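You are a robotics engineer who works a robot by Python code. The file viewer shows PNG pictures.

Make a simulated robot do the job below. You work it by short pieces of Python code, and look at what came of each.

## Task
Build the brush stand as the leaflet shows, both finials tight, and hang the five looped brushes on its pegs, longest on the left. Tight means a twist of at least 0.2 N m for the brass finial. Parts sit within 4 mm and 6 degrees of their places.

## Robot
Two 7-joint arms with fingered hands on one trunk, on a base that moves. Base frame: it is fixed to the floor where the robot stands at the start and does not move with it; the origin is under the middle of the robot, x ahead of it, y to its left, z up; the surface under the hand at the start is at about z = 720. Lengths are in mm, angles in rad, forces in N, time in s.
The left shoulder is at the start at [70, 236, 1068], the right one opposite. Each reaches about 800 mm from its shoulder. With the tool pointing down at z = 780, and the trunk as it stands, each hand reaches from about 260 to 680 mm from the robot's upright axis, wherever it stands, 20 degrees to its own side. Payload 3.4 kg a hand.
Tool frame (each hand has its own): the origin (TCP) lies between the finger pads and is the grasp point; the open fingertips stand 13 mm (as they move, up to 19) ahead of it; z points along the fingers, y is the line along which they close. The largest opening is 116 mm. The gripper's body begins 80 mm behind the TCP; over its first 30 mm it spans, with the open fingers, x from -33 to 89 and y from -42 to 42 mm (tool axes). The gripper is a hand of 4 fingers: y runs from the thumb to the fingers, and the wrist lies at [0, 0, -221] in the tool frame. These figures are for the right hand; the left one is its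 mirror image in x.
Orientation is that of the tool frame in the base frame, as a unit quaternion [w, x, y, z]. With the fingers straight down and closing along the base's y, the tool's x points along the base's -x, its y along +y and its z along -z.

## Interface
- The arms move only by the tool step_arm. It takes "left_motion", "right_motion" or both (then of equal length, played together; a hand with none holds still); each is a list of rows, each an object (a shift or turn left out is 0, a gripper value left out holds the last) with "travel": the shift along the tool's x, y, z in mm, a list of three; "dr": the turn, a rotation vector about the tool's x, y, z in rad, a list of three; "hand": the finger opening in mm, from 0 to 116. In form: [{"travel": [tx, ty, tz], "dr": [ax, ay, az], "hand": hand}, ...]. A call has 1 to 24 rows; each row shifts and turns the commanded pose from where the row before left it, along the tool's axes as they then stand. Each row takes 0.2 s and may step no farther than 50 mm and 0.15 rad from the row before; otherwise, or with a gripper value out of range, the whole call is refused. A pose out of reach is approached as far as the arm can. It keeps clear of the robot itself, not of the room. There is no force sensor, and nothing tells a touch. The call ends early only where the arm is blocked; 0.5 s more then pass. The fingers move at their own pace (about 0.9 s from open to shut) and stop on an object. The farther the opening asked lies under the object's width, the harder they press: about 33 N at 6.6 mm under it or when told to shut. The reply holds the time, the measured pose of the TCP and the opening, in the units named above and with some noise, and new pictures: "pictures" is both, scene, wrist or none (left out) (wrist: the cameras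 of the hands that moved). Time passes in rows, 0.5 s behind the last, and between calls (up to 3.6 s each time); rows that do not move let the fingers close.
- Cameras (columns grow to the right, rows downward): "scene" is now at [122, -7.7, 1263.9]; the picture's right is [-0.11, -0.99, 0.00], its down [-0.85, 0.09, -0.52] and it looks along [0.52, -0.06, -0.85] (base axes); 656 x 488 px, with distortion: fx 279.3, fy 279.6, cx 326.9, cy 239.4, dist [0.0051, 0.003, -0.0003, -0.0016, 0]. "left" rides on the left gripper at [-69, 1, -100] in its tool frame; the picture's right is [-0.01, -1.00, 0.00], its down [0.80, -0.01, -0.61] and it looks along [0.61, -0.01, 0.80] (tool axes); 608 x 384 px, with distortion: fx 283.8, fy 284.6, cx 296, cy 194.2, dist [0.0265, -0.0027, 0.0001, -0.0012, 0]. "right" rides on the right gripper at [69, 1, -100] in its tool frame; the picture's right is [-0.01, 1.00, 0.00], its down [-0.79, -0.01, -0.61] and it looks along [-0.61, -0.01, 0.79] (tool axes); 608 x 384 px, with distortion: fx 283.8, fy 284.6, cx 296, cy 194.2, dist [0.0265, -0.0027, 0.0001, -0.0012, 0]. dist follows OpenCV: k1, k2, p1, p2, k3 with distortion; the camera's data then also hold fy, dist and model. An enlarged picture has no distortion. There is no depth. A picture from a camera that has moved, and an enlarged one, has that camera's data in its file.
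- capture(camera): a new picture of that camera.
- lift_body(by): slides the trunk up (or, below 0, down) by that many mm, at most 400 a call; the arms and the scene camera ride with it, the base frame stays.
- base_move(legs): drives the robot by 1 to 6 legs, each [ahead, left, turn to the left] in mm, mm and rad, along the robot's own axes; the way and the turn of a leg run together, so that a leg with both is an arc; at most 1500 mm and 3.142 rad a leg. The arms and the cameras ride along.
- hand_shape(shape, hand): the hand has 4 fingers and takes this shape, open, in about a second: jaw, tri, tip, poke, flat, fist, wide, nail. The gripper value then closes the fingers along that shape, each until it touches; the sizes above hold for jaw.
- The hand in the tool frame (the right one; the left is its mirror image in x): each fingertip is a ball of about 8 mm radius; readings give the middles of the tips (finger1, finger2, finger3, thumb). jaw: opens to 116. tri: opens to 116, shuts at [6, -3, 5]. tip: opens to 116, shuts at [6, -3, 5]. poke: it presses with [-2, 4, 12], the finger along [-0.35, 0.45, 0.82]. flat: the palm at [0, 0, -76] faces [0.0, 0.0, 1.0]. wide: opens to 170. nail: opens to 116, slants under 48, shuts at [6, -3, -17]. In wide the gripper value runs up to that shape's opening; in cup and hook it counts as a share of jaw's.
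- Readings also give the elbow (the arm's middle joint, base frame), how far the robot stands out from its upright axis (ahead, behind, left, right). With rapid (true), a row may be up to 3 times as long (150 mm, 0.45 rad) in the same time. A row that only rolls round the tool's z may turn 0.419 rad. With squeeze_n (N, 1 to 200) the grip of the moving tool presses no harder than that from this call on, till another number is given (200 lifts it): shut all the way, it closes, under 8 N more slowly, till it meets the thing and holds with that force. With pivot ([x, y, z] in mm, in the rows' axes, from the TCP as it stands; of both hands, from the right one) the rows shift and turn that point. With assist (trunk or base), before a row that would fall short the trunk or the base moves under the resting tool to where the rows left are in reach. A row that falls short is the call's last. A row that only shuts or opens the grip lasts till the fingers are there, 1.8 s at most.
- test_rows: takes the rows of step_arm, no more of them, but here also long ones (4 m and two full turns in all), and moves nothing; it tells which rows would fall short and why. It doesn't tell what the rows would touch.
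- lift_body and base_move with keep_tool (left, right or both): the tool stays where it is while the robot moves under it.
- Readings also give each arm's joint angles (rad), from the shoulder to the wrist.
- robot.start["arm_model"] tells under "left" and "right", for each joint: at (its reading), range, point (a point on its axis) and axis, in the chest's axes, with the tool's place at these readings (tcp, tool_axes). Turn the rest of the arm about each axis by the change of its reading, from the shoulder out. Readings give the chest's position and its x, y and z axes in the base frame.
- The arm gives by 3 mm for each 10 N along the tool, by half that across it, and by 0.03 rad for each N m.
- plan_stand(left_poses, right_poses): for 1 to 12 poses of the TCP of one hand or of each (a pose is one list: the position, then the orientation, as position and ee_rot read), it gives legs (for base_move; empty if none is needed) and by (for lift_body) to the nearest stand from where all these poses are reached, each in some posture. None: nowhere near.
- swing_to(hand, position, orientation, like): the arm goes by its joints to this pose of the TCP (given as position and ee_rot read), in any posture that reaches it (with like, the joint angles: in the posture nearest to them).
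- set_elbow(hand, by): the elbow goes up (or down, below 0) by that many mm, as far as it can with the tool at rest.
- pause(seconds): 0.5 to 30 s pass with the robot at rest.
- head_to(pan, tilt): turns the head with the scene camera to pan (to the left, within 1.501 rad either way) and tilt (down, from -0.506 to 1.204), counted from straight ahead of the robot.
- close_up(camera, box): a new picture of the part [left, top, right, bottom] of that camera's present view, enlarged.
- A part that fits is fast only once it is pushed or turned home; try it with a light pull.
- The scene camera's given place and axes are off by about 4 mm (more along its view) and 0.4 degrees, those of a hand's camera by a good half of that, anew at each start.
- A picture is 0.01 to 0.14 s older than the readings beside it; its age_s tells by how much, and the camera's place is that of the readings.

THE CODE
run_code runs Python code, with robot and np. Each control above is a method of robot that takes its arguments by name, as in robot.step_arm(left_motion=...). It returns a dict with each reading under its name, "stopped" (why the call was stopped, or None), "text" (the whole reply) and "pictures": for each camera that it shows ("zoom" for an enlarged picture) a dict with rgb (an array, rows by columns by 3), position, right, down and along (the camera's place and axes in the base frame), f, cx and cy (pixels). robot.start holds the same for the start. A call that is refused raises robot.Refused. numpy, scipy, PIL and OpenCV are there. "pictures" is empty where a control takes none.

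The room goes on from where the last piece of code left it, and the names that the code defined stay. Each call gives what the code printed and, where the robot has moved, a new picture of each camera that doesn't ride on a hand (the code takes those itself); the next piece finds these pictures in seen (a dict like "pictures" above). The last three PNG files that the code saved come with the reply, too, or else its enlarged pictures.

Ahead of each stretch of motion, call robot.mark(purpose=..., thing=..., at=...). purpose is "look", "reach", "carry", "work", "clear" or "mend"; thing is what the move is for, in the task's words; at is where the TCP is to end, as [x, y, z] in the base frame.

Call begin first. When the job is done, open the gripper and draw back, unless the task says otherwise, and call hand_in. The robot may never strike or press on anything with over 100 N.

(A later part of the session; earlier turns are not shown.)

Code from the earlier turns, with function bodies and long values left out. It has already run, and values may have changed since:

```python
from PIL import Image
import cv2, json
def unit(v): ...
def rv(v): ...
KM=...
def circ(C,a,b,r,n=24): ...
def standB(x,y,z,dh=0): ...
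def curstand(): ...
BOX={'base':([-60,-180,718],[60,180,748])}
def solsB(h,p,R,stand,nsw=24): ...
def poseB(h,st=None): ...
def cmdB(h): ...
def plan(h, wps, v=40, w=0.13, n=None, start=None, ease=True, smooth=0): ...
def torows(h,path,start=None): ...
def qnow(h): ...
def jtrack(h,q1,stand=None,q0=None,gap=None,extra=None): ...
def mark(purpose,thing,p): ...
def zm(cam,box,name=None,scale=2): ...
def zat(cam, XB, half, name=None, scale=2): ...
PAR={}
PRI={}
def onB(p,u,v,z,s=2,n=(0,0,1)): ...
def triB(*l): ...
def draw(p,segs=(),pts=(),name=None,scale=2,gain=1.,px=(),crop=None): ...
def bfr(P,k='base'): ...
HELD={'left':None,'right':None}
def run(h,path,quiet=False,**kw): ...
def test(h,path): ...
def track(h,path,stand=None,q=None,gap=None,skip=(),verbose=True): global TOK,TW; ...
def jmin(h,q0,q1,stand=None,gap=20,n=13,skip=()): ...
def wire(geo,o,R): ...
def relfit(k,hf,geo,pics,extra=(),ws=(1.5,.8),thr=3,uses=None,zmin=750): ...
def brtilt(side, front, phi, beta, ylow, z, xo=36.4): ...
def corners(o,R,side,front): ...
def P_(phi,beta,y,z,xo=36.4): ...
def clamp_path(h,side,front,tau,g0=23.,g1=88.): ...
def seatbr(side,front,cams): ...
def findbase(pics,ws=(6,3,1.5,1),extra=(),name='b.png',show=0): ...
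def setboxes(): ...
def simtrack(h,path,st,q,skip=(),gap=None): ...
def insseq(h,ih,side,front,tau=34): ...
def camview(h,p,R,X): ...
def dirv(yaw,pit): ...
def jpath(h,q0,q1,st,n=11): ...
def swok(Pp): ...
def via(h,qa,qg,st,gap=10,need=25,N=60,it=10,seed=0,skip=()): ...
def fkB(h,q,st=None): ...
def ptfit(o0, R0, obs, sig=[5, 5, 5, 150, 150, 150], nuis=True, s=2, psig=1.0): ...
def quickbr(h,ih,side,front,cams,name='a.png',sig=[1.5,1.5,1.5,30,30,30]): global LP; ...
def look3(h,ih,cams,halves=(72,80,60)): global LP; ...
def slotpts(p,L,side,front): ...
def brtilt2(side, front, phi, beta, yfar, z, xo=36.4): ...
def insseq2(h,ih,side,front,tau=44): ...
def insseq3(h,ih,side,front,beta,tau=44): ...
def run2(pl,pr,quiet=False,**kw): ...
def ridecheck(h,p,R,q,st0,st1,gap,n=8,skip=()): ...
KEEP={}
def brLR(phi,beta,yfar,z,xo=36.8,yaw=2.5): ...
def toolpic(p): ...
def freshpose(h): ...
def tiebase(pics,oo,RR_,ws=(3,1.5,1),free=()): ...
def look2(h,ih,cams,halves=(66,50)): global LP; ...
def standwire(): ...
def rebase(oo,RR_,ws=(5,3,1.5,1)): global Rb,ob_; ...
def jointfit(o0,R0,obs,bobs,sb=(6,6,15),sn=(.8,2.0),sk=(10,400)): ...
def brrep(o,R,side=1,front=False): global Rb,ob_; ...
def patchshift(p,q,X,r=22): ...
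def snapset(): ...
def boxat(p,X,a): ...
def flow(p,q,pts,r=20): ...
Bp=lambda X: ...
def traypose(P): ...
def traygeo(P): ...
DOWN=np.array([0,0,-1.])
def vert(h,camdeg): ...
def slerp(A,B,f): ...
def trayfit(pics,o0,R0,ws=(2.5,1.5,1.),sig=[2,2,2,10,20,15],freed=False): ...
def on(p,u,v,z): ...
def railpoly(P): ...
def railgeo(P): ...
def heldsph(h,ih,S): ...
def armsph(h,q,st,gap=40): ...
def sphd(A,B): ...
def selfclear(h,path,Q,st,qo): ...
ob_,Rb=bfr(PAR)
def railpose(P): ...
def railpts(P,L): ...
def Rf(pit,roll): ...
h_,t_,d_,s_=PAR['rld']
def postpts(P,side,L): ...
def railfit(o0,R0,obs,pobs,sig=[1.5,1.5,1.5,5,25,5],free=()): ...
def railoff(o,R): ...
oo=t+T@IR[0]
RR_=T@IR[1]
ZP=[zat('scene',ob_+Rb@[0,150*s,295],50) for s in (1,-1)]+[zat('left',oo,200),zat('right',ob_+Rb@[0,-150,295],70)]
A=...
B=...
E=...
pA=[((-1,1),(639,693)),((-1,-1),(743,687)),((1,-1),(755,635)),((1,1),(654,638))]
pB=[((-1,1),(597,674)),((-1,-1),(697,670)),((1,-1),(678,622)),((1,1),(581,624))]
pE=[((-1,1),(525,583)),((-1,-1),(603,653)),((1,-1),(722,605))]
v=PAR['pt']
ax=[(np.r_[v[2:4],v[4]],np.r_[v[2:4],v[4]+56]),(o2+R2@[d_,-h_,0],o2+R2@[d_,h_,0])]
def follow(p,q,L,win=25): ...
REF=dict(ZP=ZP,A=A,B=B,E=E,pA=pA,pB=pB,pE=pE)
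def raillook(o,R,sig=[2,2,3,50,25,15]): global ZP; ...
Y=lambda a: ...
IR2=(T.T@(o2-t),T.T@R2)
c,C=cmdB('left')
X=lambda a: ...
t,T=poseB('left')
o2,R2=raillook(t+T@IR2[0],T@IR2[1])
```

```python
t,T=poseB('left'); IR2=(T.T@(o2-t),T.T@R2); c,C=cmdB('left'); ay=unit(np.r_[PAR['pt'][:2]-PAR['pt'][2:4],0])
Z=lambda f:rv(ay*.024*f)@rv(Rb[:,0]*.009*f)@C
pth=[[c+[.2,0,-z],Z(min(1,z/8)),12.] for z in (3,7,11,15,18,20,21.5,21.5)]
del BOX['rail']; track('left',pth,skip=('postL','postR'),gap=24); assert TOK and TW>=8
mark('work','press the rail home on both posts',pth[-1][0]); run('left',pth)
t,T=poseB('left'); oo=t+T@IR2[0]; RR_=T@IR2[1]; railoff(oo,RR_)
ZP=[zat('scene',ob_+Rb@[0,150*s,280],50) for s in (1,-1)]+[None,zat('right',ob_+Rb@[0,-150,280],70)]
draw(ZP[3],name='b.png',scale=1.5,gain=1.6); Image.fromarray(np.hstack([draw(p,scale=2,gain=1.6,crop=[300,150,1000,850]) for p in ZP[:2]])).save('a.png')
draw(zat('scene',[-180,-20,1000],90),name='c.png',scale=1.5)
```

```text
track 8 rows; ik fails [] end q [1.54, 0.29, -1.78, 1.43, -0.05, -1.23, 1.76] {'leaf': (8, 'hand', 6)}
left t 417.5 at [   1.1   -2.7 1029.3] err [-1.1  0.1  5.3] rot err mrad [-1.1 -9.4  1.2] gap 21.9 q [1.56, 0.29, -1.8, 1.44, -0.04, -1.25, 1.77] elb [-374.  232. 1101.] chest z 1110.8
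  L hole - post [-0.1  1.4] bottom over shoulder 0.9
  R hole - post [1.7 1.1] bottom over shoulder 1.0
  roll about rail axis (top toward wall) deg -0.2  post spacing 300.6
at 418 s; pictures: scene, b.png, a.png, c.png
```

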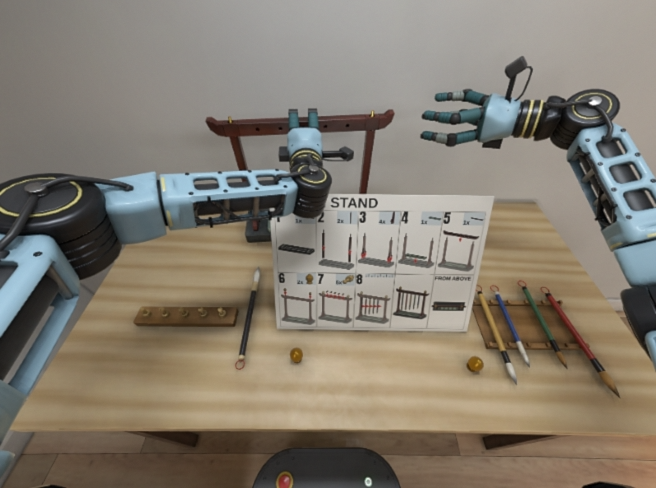

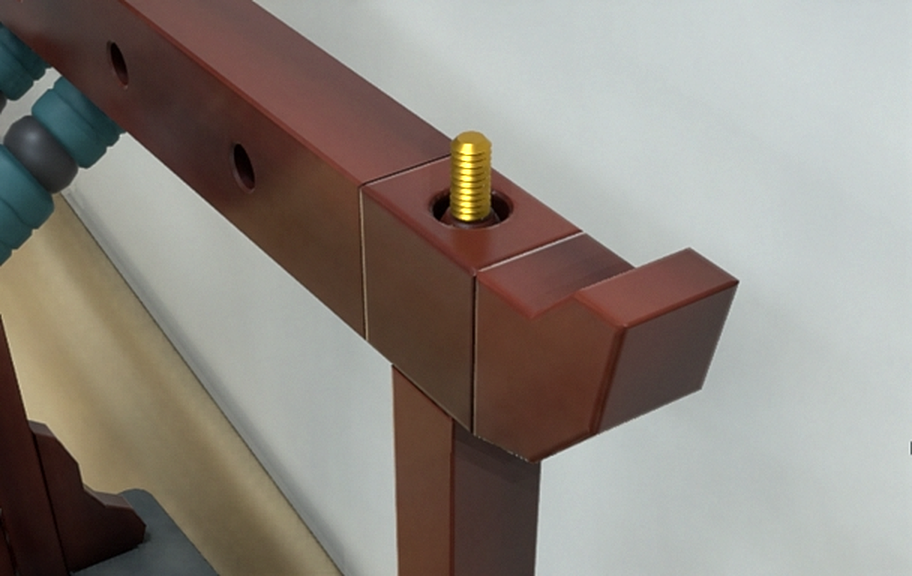

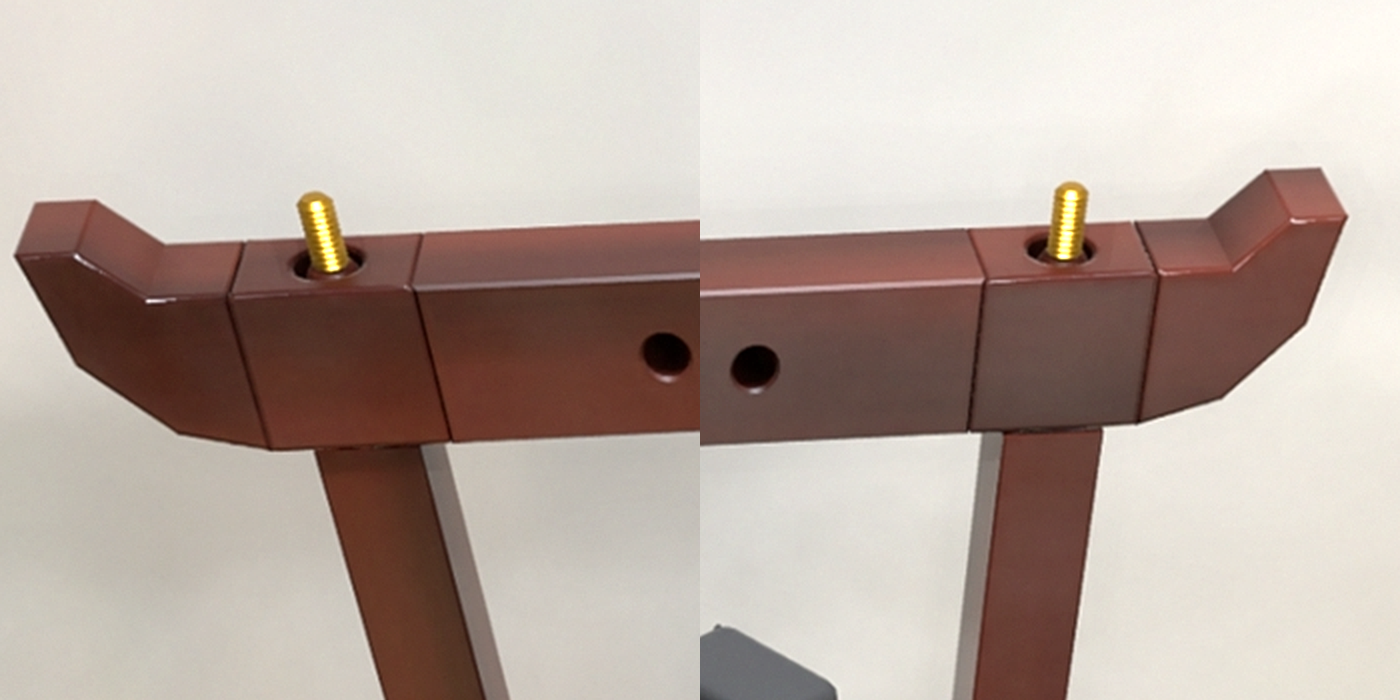

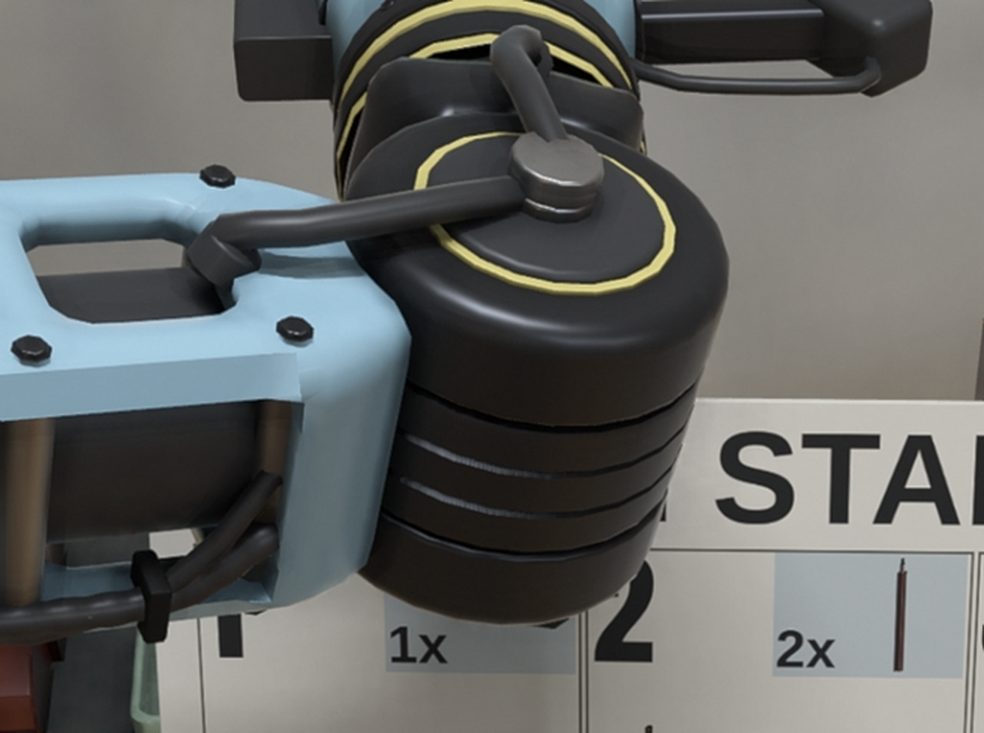

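```python
c,C=cmdB('left'); mark('work','light pull on the rail',c+[0,0,8])
run('left',[[c+[0,0,z],C,12.] for z in (3,6,8,8)])
ZP=[zat('scene',ob_+Rb@[0,150*s,280],50) for s in (1,-1)]+[None,zat('right',ob_+Rb@[0,-150,280],70)]
draw(ZP[3],name='b.png',scale=1.5,gain=1.6); Image.fromarray(np.hstack([draw(p,scale=2,gain=1.6,crop=[300,150,1000,850]) for p in ZP[:2]])).save('a.png')
```

```text
left t 418.6 at [   1.    -3.1 1031.6] err [-1.2 -0.3 -0.4] rot err mrad [ 0.9 -1.4 -0.7] gap 22.2 q [1.57, 0.3, -1.78, 1.45, -0.03, -1.25, 1.75] elb [-370.  230. 1102.] chest z 1110.0
at 419 s; pictures: scene, b.png, a.png
```

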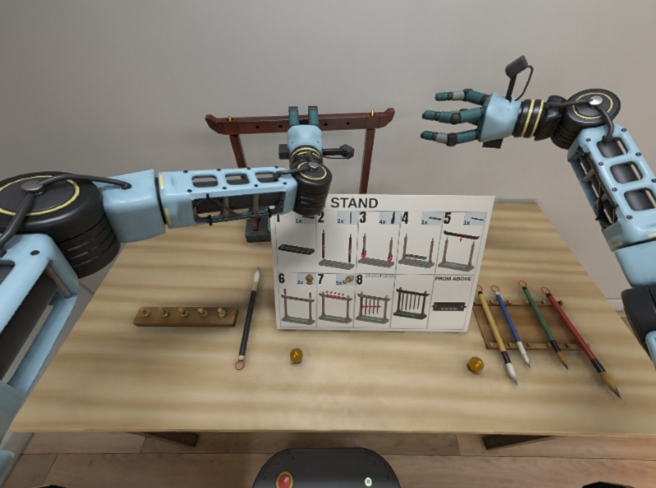

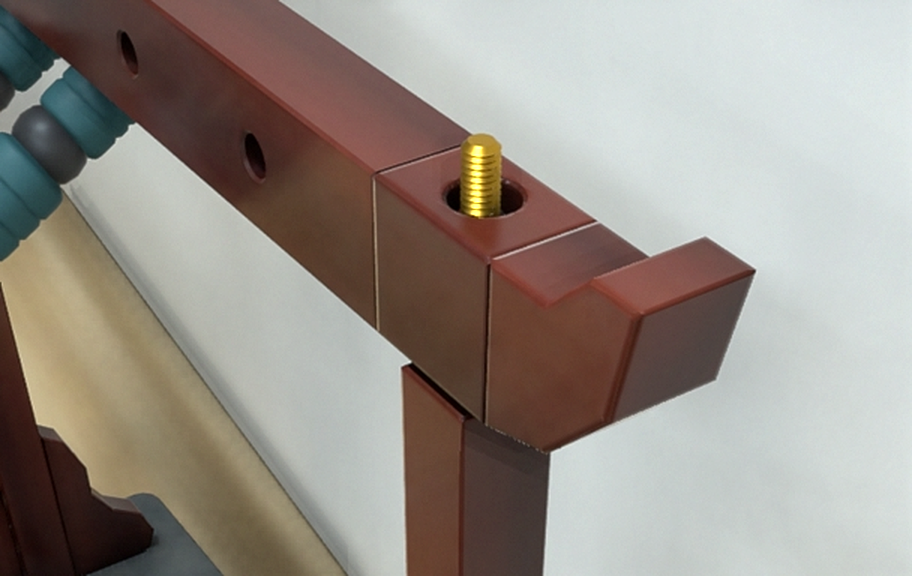

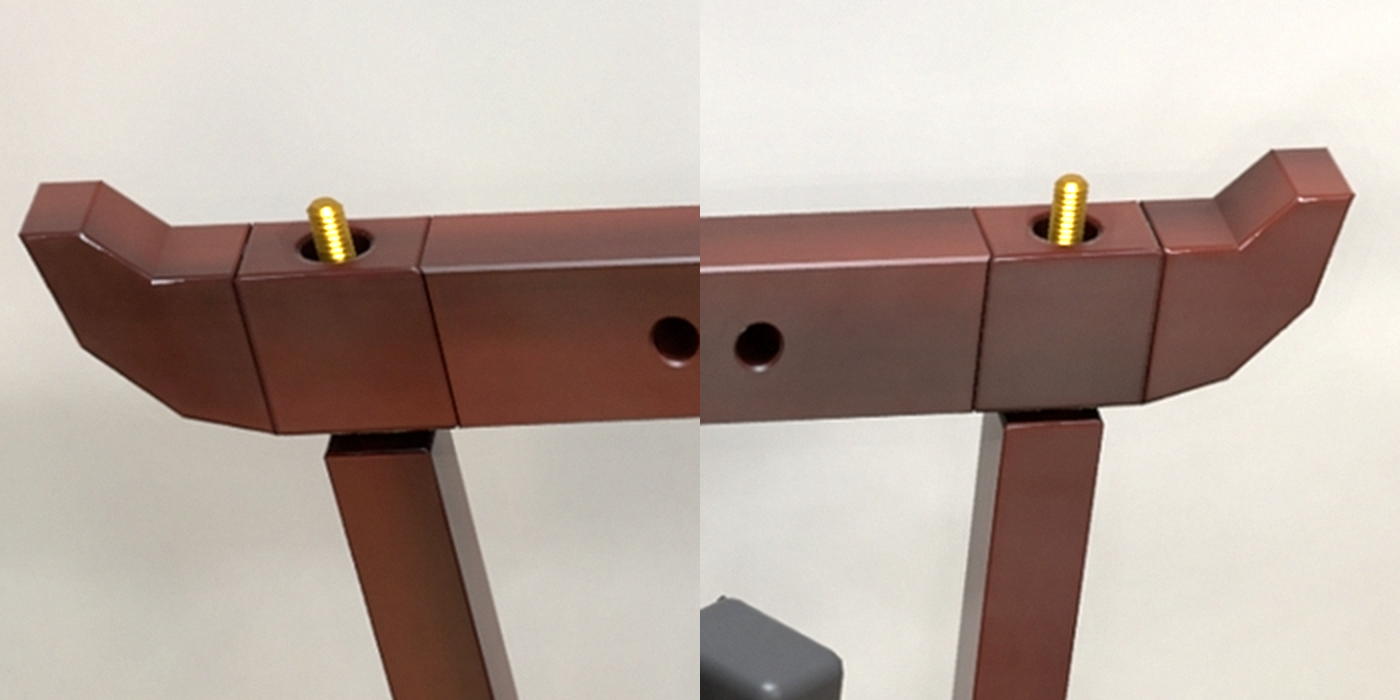

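```python
c,C=cmdB('left'); mark('work','press the rail home on both posts',c+[0,0,-6])
run('left',[[c+[0,0,-z],C,12.] for z in (3,5.5,6)],quiet=True)
c,C=cmdB('left'); mark('clear','rail',c+[-70,0,45]); HELD['left']=None
P_=lambda a:rv(ay*a)@C
pth=[[c+[0,0,2],C,24.],[c+[0,0,2.5],C,38.],[c+[0,0,3],C,44.],[c+[-8,0,3],C,44.],[c+[-22,0,5],P_(.02),44.],[c+[-42,0,14],P_(.06),44.],[c+[-62,0,30],P_(.12),44.]]
track('left',pth); assert TOK and TW>=8; run('left',pth)
ZP=[zat('scene',ob_+Rb@[0,150*s,280],50) for s in (1,-1)]+[None,zat('right',ob_+Rb@[0,-150,280],70)]
Image.fromarray(np.hstack([draw(p,scale=2,gain=1.6,crop=[300,150,1000,850]) for p in ZP[:2]])).save('a.png')
FP=[zat('scene',x,40) for x in ([-385,0,735],[-400,-360,735])]
Image.fromarray(np.hstack([draw(p,scale=3,gain=1.3,crop=[634,384,1334,1084]) for p in FP])).save('b.png')
Image.fromarray(np.hstack([draw(KEEP[k],scale=3,gain=1.3,crop=[634,384,1334,1084]) for k in ('finL','finR')])).save('c.png')
print([p['f'] for p in FP],[KEEP[k]['f'] for k in ('finL','finR')])
```

```text
track 7 rows; ik fails [] end q [1.64, 0.41, -1.71, 1.74, 0.17, -1.41, 1.63] {'leaf': (12, 'hand', 0)}
left t 422.1 at [ -59.3   -4.9 1055.6] err [ 0.5 -2.1 -0.4] rot err mrad [ 0.9 -3.6  1. ] gap 43.5 q [1.62, 0.4, -1.71, 1.75, 0.15, -1.42, 1.64] elb [-377.  257. 1124.] chest z 1115.4
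[1731.7, 1747.2] [1755.5, 1751.8]
at 422 s; pictures: scene, a.png, b.png, c.png
```

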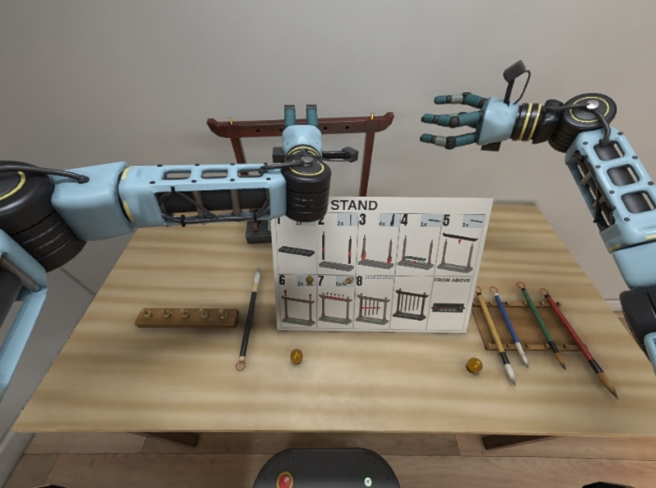

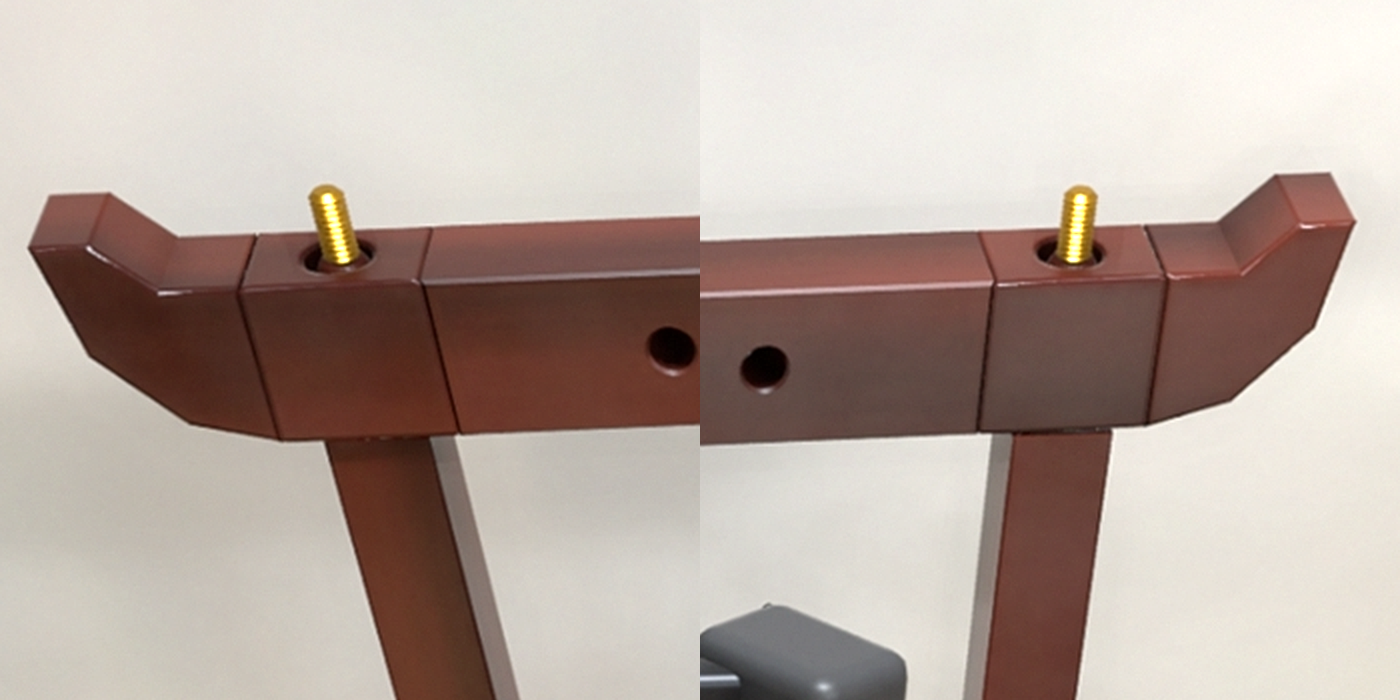

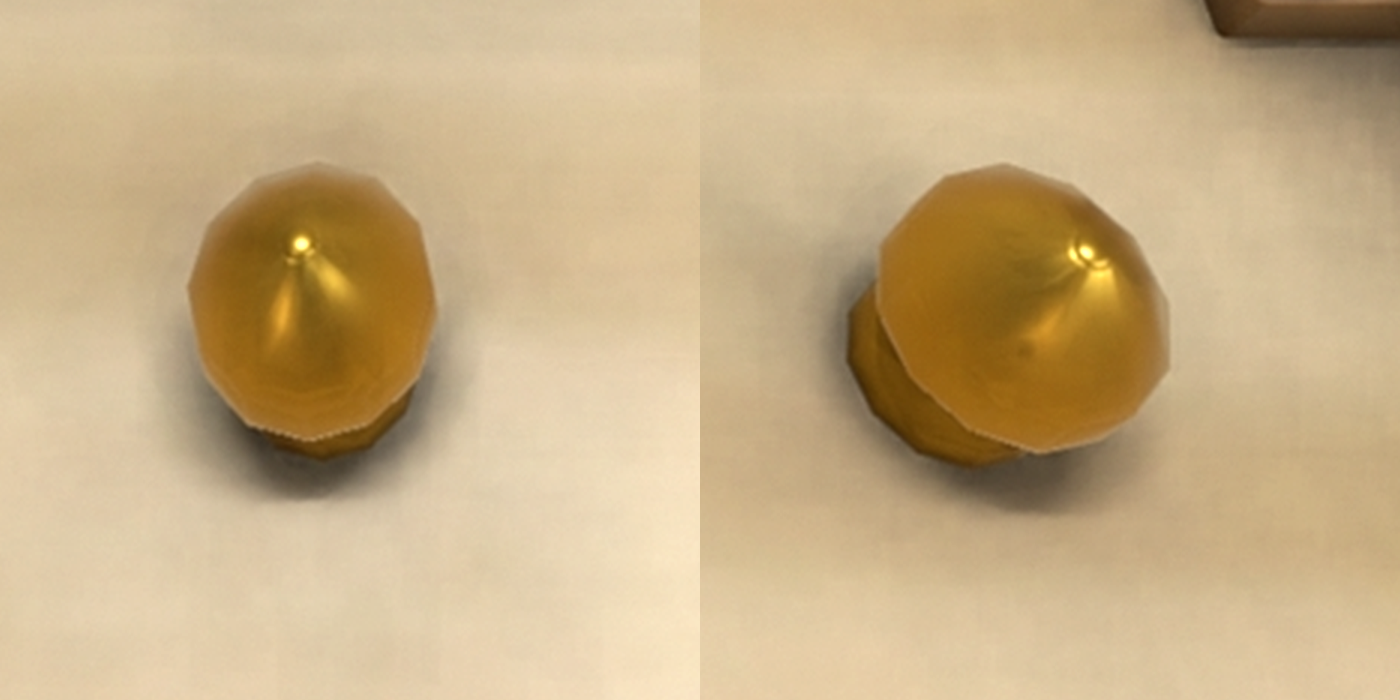

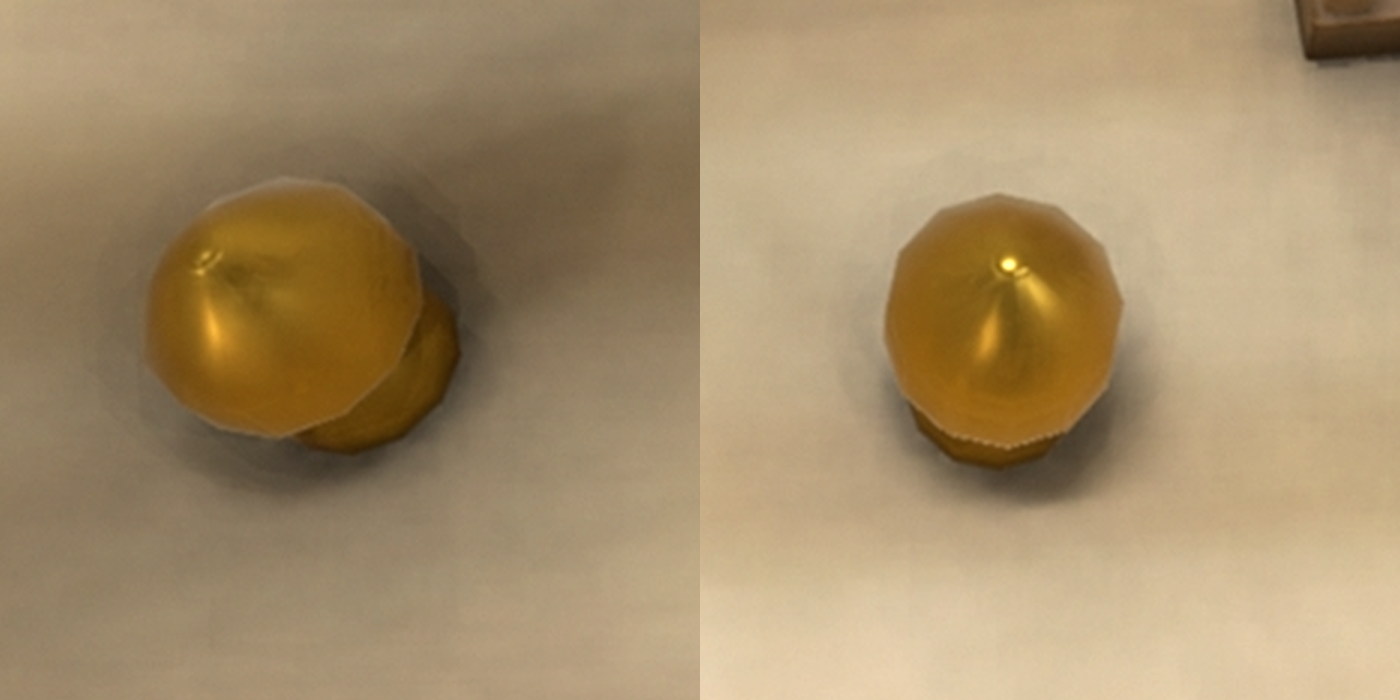

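```python
def s32(u,v): return ((u+634+.5)/3*2-.5,(v+384+.5)/3*2-.5)
aL,e1=triB((FP[0],*s32(301,246)),(KEEP['finL'],*s32(205,262))); aR,e2=triB((FP[1],*s32(386,254)),(KEEP['finR'],*s32(308,267))); print(aL,e1,aR,e2)
for p,us,a in ((FP[0],((188,290),(438,305)),aL),(KEEP['finR'],((184,318),(425,303)),aR)):
    for z in (736,740,744): X=[onB(p,*s32(*u),z) for u in us]; print(z,((X[0]+X[1])/2-a)[:2].round(1),np.linalg.norm(X[0]-X[1]).round(1))
for p,us,a in ((FP[0],((327,461),),aL),(FP[1],((146,358),(270,469)),aR),(KEEP['finL'],((461,345),(355,455)),aL)):
    print('foot r',[np.linalg.norm((onB(p,*s32(*u),719.5)-a)[:2]).round(1) for u in us])
zm('scene',[278,270,358,330],'a.png',2)
```

```text
[-382.1    4.4  758.5] [0.32, 0.32] [-397.4 -354.1  759. ] [0.08, 0.08]
736 [2.5 0.7] 27.9
740 [1.1 0.2] 27.7
744 [-0.2 -0.2] 27.5
736 [ 3.3 -1.4] 27.8
740 [ 1.8 -0.9] 27.6
744 [ 0.4 -0.5] 27.4
foot r [np.float64(9.8)]
foot r [np.float64(9.9), np.float64(9.9)]
foot r [np.float64(10.3), np.float64(9.8)]
at 422 s; pictures: a.png
```

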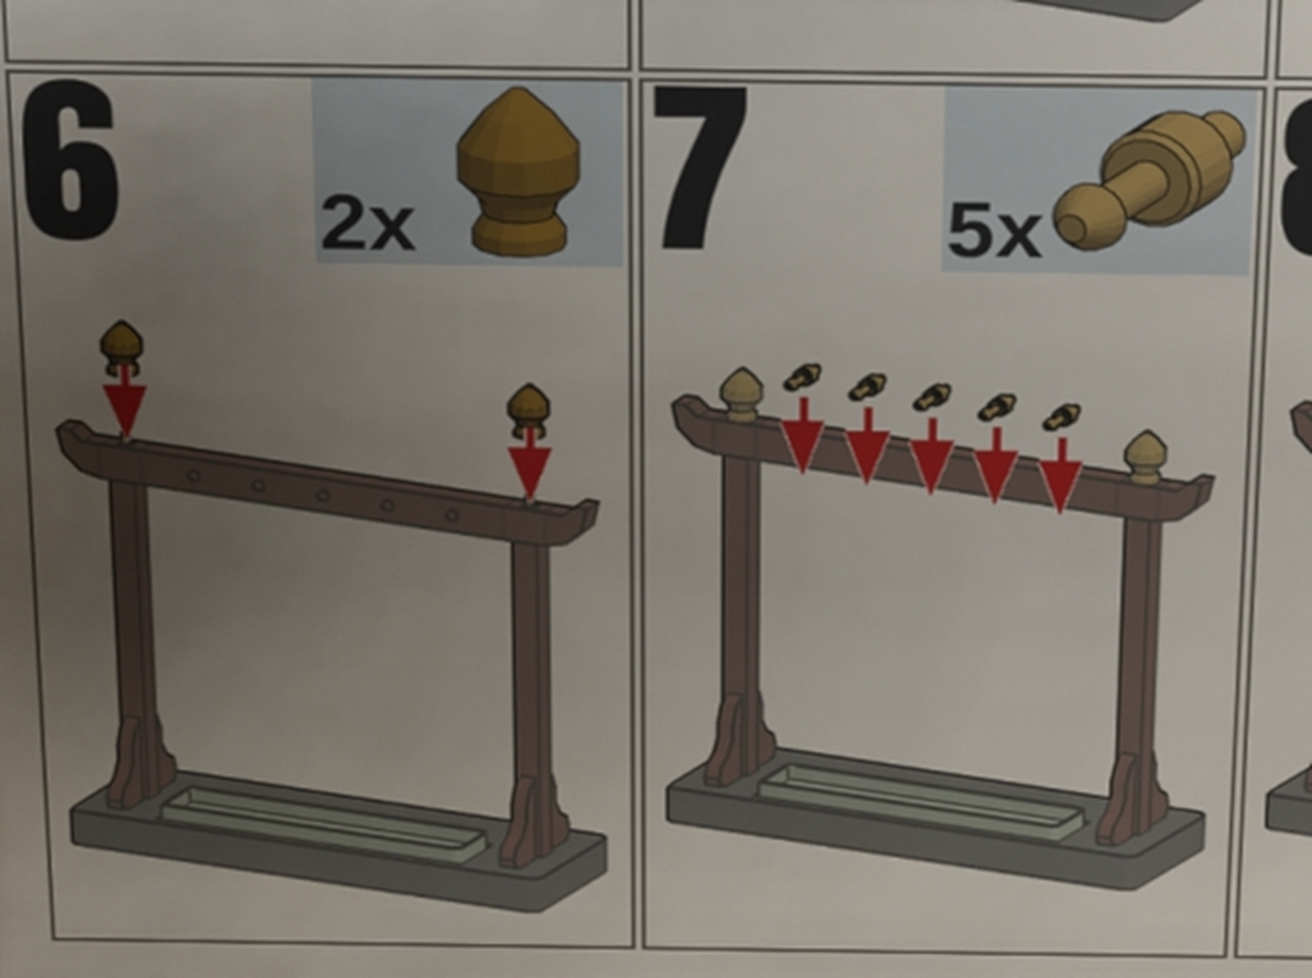

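```python
PAR['base'][3]=np.arctan2(PAR['pt'][2]-PAR['pt'][0],PAR['pt'][1]-PAR['pt'][3])*1000; PAR['base'][:2]=(PAR['pt'][:2]+PAR['pt'][2:4])/2; setboxes(); ob_,Rb=bfr(PAR); print(PAR['base'])
def railboxes():
    o,R=bfr(PAR)
    for i,(y0,y1,z1) in enumerate(((-197,-178,1050),(-178,-90,1042),(-90,0,1042),(0,90,1042),(90,178,1042),(178,197,1050))):
        V=o+np.array([[x,y,0] for x in (-10,10) for y in (y0,y1)])@R.T; BOX['rail%d'%i]=(np.r_[V.min(0)[:2],1014],np.r_[V.max(0)[:2],z1])
railboxes()
fL=np.r_[aL[:2],744.5]; fR=np.r_[aR[:2],744.5]; st=curstand()
cl,Cl=cmdB('left'); cr,Cr=cmdB('right'); VL=vert('left',270); VR=vert('right',70)
pl=plan('left',[(np.array([-170,0,1085.]),slerp(Cl,VL,.3),36.),(np.array([-300,3,1010.]),slerp(Cl,VL,.7),32.),(fL+[0,0,130],VL,32.),(fL+[0,0,48],VL,32.)],n=22,smooth=2)
pr=plan('right',[(np.array([-150,-320,1090.]),slerp(Cr,VR,.3),50.),(np.array([-300,-350,1010.]),slerp(Cr,VR,.7),32.),(fR+[0,0,130],VR,32.),(fR+[0,0,48],VR,32.)],n=22,smooth=2)
rl=simtrack('left',pl,st,qnow('left')); rr=simtrack('right',pr,st,qnow('right')); print(rl[:3],rl[3][-1].round(2)); print(rr[:3],rr[3][-1].round(2))
print('arms',min(sphd(np.vstack(armsph('left',a,st)),np.vstack(armsph('right',b,st))) for a,b in zip(rl[3],rr[3])))
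TL=np.r_[PAR['pt'][:2],1075.]; TR=np.r_[PAR['pt'][2:4],1075.]
for sx,sz in ((-500,1250),(-500,1300),(-540,1280),(-480,1200),(-520,1350)):
    s2_=standB(sx,-3,sz); dz=np.array([sx,-3,sz])-st[0]; print(sx,sz)
    for h,f,V,T_,q in (('left',fL,VL,TL,rl[3][-1]),('right',fR,VR,TR,rr[3][-1])):
        p1=np.r_[f[:2],1110-dz[2]]; a=plan(h,[(p1,V,0.)],start=(f+[0,0,48],V)); r=simtrack(h,a,st,q)
        b=plan(h,[(T_+[0,0,50],V,0.),(T_,V,0.)],start=(p1+dz,V)); r2=simtrack(h,b,s2_,r[3][-1]); print('   ',h,r[:2],r2[:2],r2[3][-1].round(2).tolist())
```

```text
[  6.5  -3.2 749.1  95.7]
(True, np.float64(0.14), {'finL': (20, 'hand', 21)}) [ 1.2  0.6 -1.6  2.1  1.2 -1.6  1.6]
(True, np.float64(0.06), {'finR': (20, 'hand', 21)}) [ 0.6  1.5 -1.   2.4 -1.9  1.3 -1.9]
arms 162.44748711267775
-500 1250
    left (True, np.float64(0.12)) (True, np.float64(0.1)) [1.43, 0.64, -1.25, 1.64, 1.47, -1.82, 0.97]
    right (True, np.float64(0.04)) (True, np.float64(0.0)) [1.34, 0.54, -1.11, 1.49, -1.8, 1.89, -1.92]
-500 1300
    left (True, np.float64(0.2)) (True, np.float64(0.2)) [1.36, 0.66, -1.32, 1.65, 1.42, -1.71, 0.96]
    right (True, np.float64(0.04)) (True, np.float64(0.02)) [1.18, 0.52, -1.03, 1.5, -1.95, 1.86, -1.96]
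-540 1280
    left (True, np.float64(0.17)) (True, np.float64(0.17)) [1.42, 0.55, -1.3, 1.43, 1.42, -1.74, 0.85]
    right (True, np.float64(0.04)) (True, np.float64(0.0)) [1.29, 0.41, -1.06, 1.25, -1.95, 1.85, -2.08]
-480 1200
    left (True, np.float64(0.05)) (True, np.float64(0.0)) [1.5, 0.65, -1.19, 1.7, 1.56, -1.92, 1.03]
    right (True, np.float64(0.01)) (True, np.float64(0.0)) [1.53, 0.59, -1.22, 1.55, -1.61, 1.9, -1.85]
-520 1350
    left (True, np.float64(0.28)) (True, np.float64(0.29)) [1.31, 0.61, -1.39, 1.53, 1.36, -1.6, 0.9]
    right (True, np.float64(0.05)) (True, np.float64(0.1)) [1.13, 0.47, -1.07, 1.36, -2.02, 1.75, -2.04]
at 422 s; pictures: none, as the robot has not moved
```

```python
VL=vert('left',300); VR=vert('right',165)
def rollmix(h,C,V,f):
    return slerp(C,V,f)
pl=plan('left',[(np.array([-170,0,1085.]),slerp(Cl,VL,.3),36.),(np.array([-300,3,1010.]),slerp(Cl,VL,.65),32.),(fL+[0,0,130],slerp(Cl,VL,.93),32.),(fL+[0,0,55],VL,32.)],n=23,smooth=2)
pr=plan('right',[(np.array([-150,-320,1090.]),slerp(Cr,VR,.3),50.),(np.array([-290,-350,1000.]),slerp(Cr,VR,.62),32.),(fR+[20,0,130],slerp(Cr,VR,.9),32.),(fR+[0,0,55],VR,32.)],n=23,smooth=2)
rl=simtrack('left',pl,st,qnow('left')); rr=simtrack('right',pr,st,qnow('right')); print(rl[:3],rl[3][-1].round(2)); print(rr[:3],rr[3][-1].round(2))
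print('arms',min(sphd(np.vstack(armsph('left',a,st)),np.vstack(armsph('right',b,st))) for a,b in zip(rl[3],rr[3])), max(np.linalg.norm(r_['dr']) for r_ in torows('right',pr)))
assert rl[0] and rr[0] and test('left',pl) and test('right',pr)
mark('reach','brass finials, one in each hand',fL); run2(pl,pr,squeeze_n=20)
FH={h:zat(h,f,45) for h,f in (('left',fL),('right',fR))}
PROF=np.array([(10,0),(10,5),(8.4,7),(8.6,12),(13.6,16.7),(13.6,24.4),(9,32),(1.5,39.8)],float)
def finwire(o,R=np.eye(3)): return [s for r,z in PROF[[0,4,5,7]] for s in circ(o+R@[0,0,z],R[:,0],R[:,1],r,16)]
for (h,p),n,f in zip(FH.items(),'ab',(fL,fR)): draw(p,finwire(np.r_[f[:2],719]),name=n+'.png',scale=1.5)
```

```text
(True, np.float64(0.0), {'finL': (27, 'hand', 22)}) [ 1.1  0.6 -1.4  2.2  1.1 -1.7  2. ]
(False, np.float64(0.0), {'finR': (27, 'hand', 22)}) [ 2.1  1.1 -2.6  2.5 -2.   1.2 -3. ]
arms 160.48954525602883 0.09931503487117702
Traceback (most recent call last):
  File "code257", line 8, in <module>
    assert rl[0] and rr[0] and test('left',pl) and test('right',pr)
           ^^^^^^^^^^^^^^^^^^^^^^^^^^^^^^^^^^^^^^^^^^^^^^^^^^^^^^^^
AssertionError
at 422 s; pictures: none, as the robot has not moved
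```

```python
print(np.array(rl[3])[:,5].round(2))
stS=standB(-520,-3,1350)
for az in (300,240,180,120,60):
    VR=vert('right',az); p=fR+[0,0,75]
    S=[q for q in solsB('right',p,VR,st,24) if q[5]<0 and np.minimum(q-KM['right']['rng'][:,0],KM['right']['rng'][:,1]-q).min()>.03]
    if not S: print(az,'none'); continue
    q=min(S,key=lambda q:np.abs(q-qnow('right'))[:4].sum()); P=jpath('right',qnow('right'),q,st); print(az,q.round(2),'swok',np.round(swok(P)),'len',np.linalg.norm(np.diff(P,axis=0),axis=1).sum().round()); jtrack('right',q,gap=40)
print(KM['right']['rng'].round(2).tolist())
```

```text
[-1.5 -1.5 -1.6 -1.7 -1.7 -1.8 -1.9 -1.9 -1.9 -2.  -2.  -2.  -2.  -2.  -2.  -1.9 -1.9 -1.9 -1.8 -1.8 -1.8 -1.7 -1.7]
300 [-0.2  1.   0.1  2.4  1.1 -1.8 -2.9] swok [147.   0.] len 705.0
  joint path {'wall': (107, 'hand', np.float64(0.25)), 'leaf': (-12, 'hand', np.float64(0.8)), 'table': (85, 'hand', np.float64(0.95)), 'base': (232, 'hand', np.float64(0.8)), 'postL': (375, 'hand', np.float64(0.0)), 'postR': (104, 'hand', np.float64(0.05)), 'brLF': (468, 'hand', np.float64(0.0)), 'brLFt': (446, 'hand', np.float64(0.0)), 'brRR': (295, 'hand', np.float64(0.75)), 'brRRt': (262, 'hand', np.float64(0.0)), 'brRF': (262, 'hand', np.float64(0.8)), 'brRFt': (253, 'hand', np.float64(0.0)), 'brLR': (477, 'hand', np.float64(0.0)), 'brLRt': (453, 'hand', np.float64(0.0)), 'tray': (283, 'hand', np.float64(0.8)), 'finL': (304, 'hand', np.float64(1.0)), 'finR': (44, 'hand', np.float64(0.95)), 'rail0': (73, 'hand', np.float64(0.0)), 'rail1': (89, 'hand', np.float64(0.0)), 'rail2': (158, 'hand', np.float64(0.05)), 'rail3': (240, 'hand', np.float64(0.05)), 'rail4': (326, 'hand', np.float64(0.0)), 'rail5': (411, 'hand', np.float64(0.0))} mid [[-26.0, -321.0, 1146.0], [-37.0, -408.0, 1069.0], [-151.0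, -399.0, 901.0]]
240 [-0.2  1.   0.1  2.4  1.1 -1.8 -1.9] swok [147.   0.] len 705.0
  joint path {'wall': (106, 'hand', np.float64(0.25)), 'leaf': (-12, 'hand', np.float64(0.75)), 'table': (85, 'hand', np.float64(0.95)), 'base': (230, 'hand', np.float64(0.8)), 'postL': (375, 'hand', np.float64(0.0)), 'postR': (105, 'hand', np.float64(0.05)), 'brLF': (468, 'hand', np.float64(0.0)), 'brLFt': (446, 'hand', np.float64(0.0)), 'brRR': (293, 'hand', np.float64(0.7)), 'brRRt': (262, 'hand', np.float64(0.0)), 'brRF': (260, 'hand', np.float64(0.75)), 'brRFt': (253, 'hand', np.float64(0.0)), 'brLR': (477, 'hand', np.float64(0.0)), 'brLRt': (453, 'hand', np.float64(0.0)), 'tray': (283, 'hand', np.float64(0.8)), 'finL': (305, 'hand', np.float64(1.0)), 'finR': (43, 'hand', np.float64(0.95)), 'rail0': (73, 'hand', np.float64(0.0)), 'rail1': (89, 'hand', np.float64(0.0)), 'rail2': (158, 'hand', np.float64(0.05)), 'rail3': (240, 'hand', np.float64(0.05)), 'rail4': (326, 'hand', np.float64(0.0)), 'rail5': (411, 'hand', np.float64(0.0))} mid [[-26.0, -321.0, 1146.0], [-37.0, -408.0, 1069.0], [-150.0, -399.0, 901.0]]
180 [-0.2  1.   0.1  2.4  1.1 -1.8 -0.8] swok [147.   0.] len 705.0
  joint path {'wall': (104, 'hand', np.float64(0.25)), 'leaf': (-12, 'hand', np.float64(0.75)), 'table': (87, 'hand', np.float64(0.95)), 'base': (229, 'hand', np.float64(0.8)), 'postL': (375, 'hand', np.float64(0.0)), 'postR': (105, 'hand', np.float64(0.05)), 'brLF': (468, 'hand', np.float64(0.0)), 'brLFt': (446, 'hand', np.float64(0.0)), 'brRR': (291, 'hand', np.float64(0.75)), 'brRRt': (262, 'hand', np.float64(0.0)), 'brRF': (259, 'hand', np.float64(0.8)), 'brRFt': (252, 'hand', np.float64(0.75)), 'brLR': (477, 'hand', np.float64(0.0)), 'brLRt': (453, 'hand', np.float64(0.0)), 'tray': (280, 'hand', np.float64(0.8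)), 'finL': (306, 'hand', np.float64(1.0)), 'finR': (47, 'hand', np.float64(1.0)), 'rail0': (73, 'hand', np.float64(0.0)), 'rail1': (89, 'hand', np.float64(0.0)), 'rail2': (158, 'hand', np.float64(0.05)), 'rail3': (240, 'hand', np.float64(0.05)), 'rail4': (326, 'hand', np.float64(0.0)), 'rail5': (411, 'hand', np.float64(0.0))} mid [[-26.0, -321.0, 1147.0], [-37.0, -408.0, 1069.0], [-150.0, -399.0, 901.0]]
120 [-0.2  1.   0.1  2.4  1.1 -1.8  0.2] swok [147.   0.] len 705.0
  joint path {'wall': (104, 'hand', np.float64(0.25)), 'leaf': (-12, 'hand', np.float64(0.75)), 'table': (85, 'hand', np.float64(0.95)), 'base': (227, 'hand', np.float64(0.8)), 'postL': (375, 'hand', np.float64(0.0)), 'postR': (106, 'hand', np.float64(0.05)), 'brLF': (468, 'hand', np.float64(0.0)), 'brLFt': (446, 'hand', np.float64(0.0)), 'brRR': (290, 'hand', np.float64(0.75)), 'brRRt': (262, 'hand', np.float64(0.0)), 'brRF': (258, 'hand', np.float64(0.75)), 'brRFt': (253, 'hand', np.float64(0.0)), 'brLR': (477, 'hand', np.float64(0.0)), 'brLRt': (453, 'hand', np.float64(0.0)), 'tray': (279, 'hand', np.float64(0.8)), 'finL': (302, 'hand', np.float64(1.0)), 'finR': (43, 'hand', np.float64(0.95)), 'rail0': (73, 'hand', np.float64(0.0)), 'rail1': (89, 'hand', np.float64(0.0)), 'rail2': (158, 'hand', np.float64(0.05)), 'rail3': (240, 'hand', np.float64(0.05)), 'rail4': (326, 'hand', np.float64(0.0)), 'rail5': (411, 'hand', np.float64(0.0))} mid [[-26.0, -321.0, 1147.0], [-37.0, -408.0, 1069.0], [-150.0, -399.0, 901.0]]
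60 [-0.2  1.   0.1  2.4  1.1 -1.8  1.2] swok [147.   0.] len 705.0
  joint path {'wall': (105, 'hand', np.float64(0.2)), 'leaf': (-13, 'hand', np.float64(0.6)), 'table': (85, 'hand', np.float64(0.95)), 'base': (236, 'hand', np.float64(0.8)), 'postL': (375, 'hand', np.float64(0.0)), 'postR': (106, 'hand', np.float64(0.05)), 'brLF': (468, 'hand', np.float64(0.0)), 'brLFt': (446, 'hand', np.float64(0.0)), 'brRR': (295, 'hand', np.float64(0.75)), 'brRRt': (262, 'hand', np.float64(0.0)), 'brRF': (265, 'hand', np.float64(0.8)), 'brRFt': (253, 'hand', np.float64(0.0)), 'brLR': (477, 'hand', np.float64(0.0)), 'brLRt': (453, 'hand', np.float64(0.0)), 'tray': (287, 'hand', np.float64(0.8)), 'finL': (301, 'hand', np.float64(1.0)), 'finR': (44, 'hand', np.float64(0.95)), 'rail0': (73, 'hand', np.float64(0.0)), 'rail1': (89, 'hand', np.float64(0.0)), 'rail2': (158, 'hand', np.float64(0.05)), 'rail3': (240, 'hand', np.float64(0.05)), 'rail4': (326, 'hand', np.float64(0.0)), 'rail5': (411, 'hand', np.float64(0.0))} mid [[-26.0, -321.0, 1147.0], [-37.0, -408.0, 1069.0], [-150.0, -399.0, 901.0]]
[[-1.15, 2.97], [-0.4, 2.57], [-2.57, 2.57], [0.03, 2.51], [-2.86, 2.86], [-2.01, 2.01], [-3.0, 3.0]]
at 422 s; pictures: none, as the robot has not moved
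```

```python
q0=qnow('right'); res=[]; rng=KM['right']['rng']; mg=lambda q:np.minimum(q-rng[:,0],rng[:,1]-q).min()
VR=vert('right',200)
for pm in ([-300,-380,1000],[-330,-400,950],[-280,-420,1040],[-340,-380,900],[-250,-380,1080],[-340,-430,900]):
  for yaw in (0,30,-20):
    for pit in (55,72):
        pm=np.array(pm,float); z=dirv(yaw,pit); R=rv(np.cross(DOWN,z)/np.linalg.norm(np.cross(DOWN,z))*np.radians(90-pit))@vert('right',215)
        for q in solsB('right',pm,R,st,14):
            if q[5]>0 or mg(q)<.05: continue
            m=jmin('right',q0,q,st,45,11); P=jpath('right',q0,q,st); d,s=swok(P)
            if m<30 or d>170 or s>30: continue
            a=plan('right',[(fR+[10,0,120],slerp(R,VR,.8),32.),(fR+[0,0,55],VR,32.),(fR,VR,32.)],start=(pm,R)); r=simtrack('right',a,st,q,skip=('finR','table'))
            if not r[0] or r[2]: continue
            L=np.linalg.norm(np.diff(P,axis=0),axis=1).sum()+np.linalg.norm(pm-fR); res.append((round(L+60*np.abs(q-q0).sum()-300*min(r[1],.15)),round(L),m,r[1],pm,yaw,pit,q,R,r[3][-1]))
res.sort(key=lambda x:x[0])
for x in res[:6]: print(x[:4],x[4],x[5:7],x[7].round(2).tolist(),x[9].round(2).tolist())
```

```text
(1288, 774, 52, np.float64(0.01)) [-340. -430.  900.] (30, 55) [0.77, 2.17, -1.15, 2.36, 2.0, -0.51, -2.15] [-0.16, 1.27, -0.32, 2.31, 1.02, -1.43, -1.11]
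at 422 s; pictures: none, as the robot has not moved
```

```python
VL=vert('left',300); VR=vert('right',30)
pl=plan('left',[(np.array([-165,-8,1065.]),slerp(Cl,VL,.18),36.),(np.array([-275,-5,985.]),slerp(Cl,VL,.48),32.),(fL+[15,0,130],slerp(Cl,VL,.85),32.),(fL+[0,0,55],VL,32.)],n=21,smooth=2)
pr=plan('right',[(np.array([-150,-320,1080.]),slerp(Cr,VR,.3),50.),(np.array([-280,-350,990.]),slerp(Cr,VR,.62),32.),(fR+[20,0,130],slerp(Cr,VR,.9),32.),(fR+[0,0,55],VR,32.)],n=21,smooth=2)
rl=simtrack('left',pl,st,qnow('left')); rr=simtrack('right',pr,st,qnow('right')); print(rl[:3],rl[3][-1].round(2),np.array(rl[3])[:,5].min()); print(rr[:3],rr[3][-1].round(2))
print('arms',min(sphd(np.vstack(armsph('left',a,st)),np.vstack(armsph('right',b,st))) for a,b in zip(rl[3],rr[3])), max(np.linalg.norm(r_['dr']) for r_ in torows('right',pr)+torows('left',pl)))
assert rl[0] and rr[0] and all(v[0]>20 for r_ in (rl,rr) for v in r_[2].values()) and test('left',pl) and test('right',pr)
mark('reach','brass finials, one in each hand',fL); run2(pl,pr,squeeze_n=20)
FH={h:zat(h,f,45) for h,f in (('left',fL),('right',fR))}
PROF=np.array([(10,0),(10,5),(8.4,7),(8.6,12),(13.6,16.7),(13.6,24.4),(9,32),(1.5,39.8)],float)
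def finwire(o,R=np.eye(3)): return [s for r,z in PROF[[0,4,5,7]] for s in circ(o+R@[0,0,z],R[:,0],R[:,1],r,16)]
for (h,p),n,f in zip(FH.items(),'ab',(fL,fR)): draw(p,finwire(np.r_[f[:2],719]),name=n+'.png',scale=1.5)
```

```text
(True, np.float64(0.0), {'leaf': (33, 'hand', 5), 'finL': (27, 'hand', 20)}) [ 1.   0.6 -1.4  2.2  1.1 -1.7  2. ] -2.00713
(True, np.float64(0.08), {'leaf': (31, 'hand', 7), 'finR': (28, 'hand', 20)}) [ 0.6  1.5 -0.9  2.4 -1.9  1.4 -1.2]
arms 161.64580046236813 0.08562280910952094
every row is in reach
every row is in reach
left t 427.6 at [-383.9    0.6  800.3] err [-1.8 -3.8  0.8] rot err mrad [-1.7  1.1 -0.5] gap 31.2 q [1.34, 0.58, -1.67, 2.17, 1.28, -1.5, 2.12] elb [-407.  307. 1052.] chest z 1110.9
right t 427.6 at [-397.9 -353.5  798.1] err [-0.5  0.7 -1.4] rot err mrad [ 0.8 -3.9  5.1] gap 31.2 q [0.57, 1.54, -0.93, 2.42, -1.86, 1.35, -1.19] elb [-602. -567. 1095.] chest z 1110.9
at 428 s; pictures: scene, a.png, b.png
```

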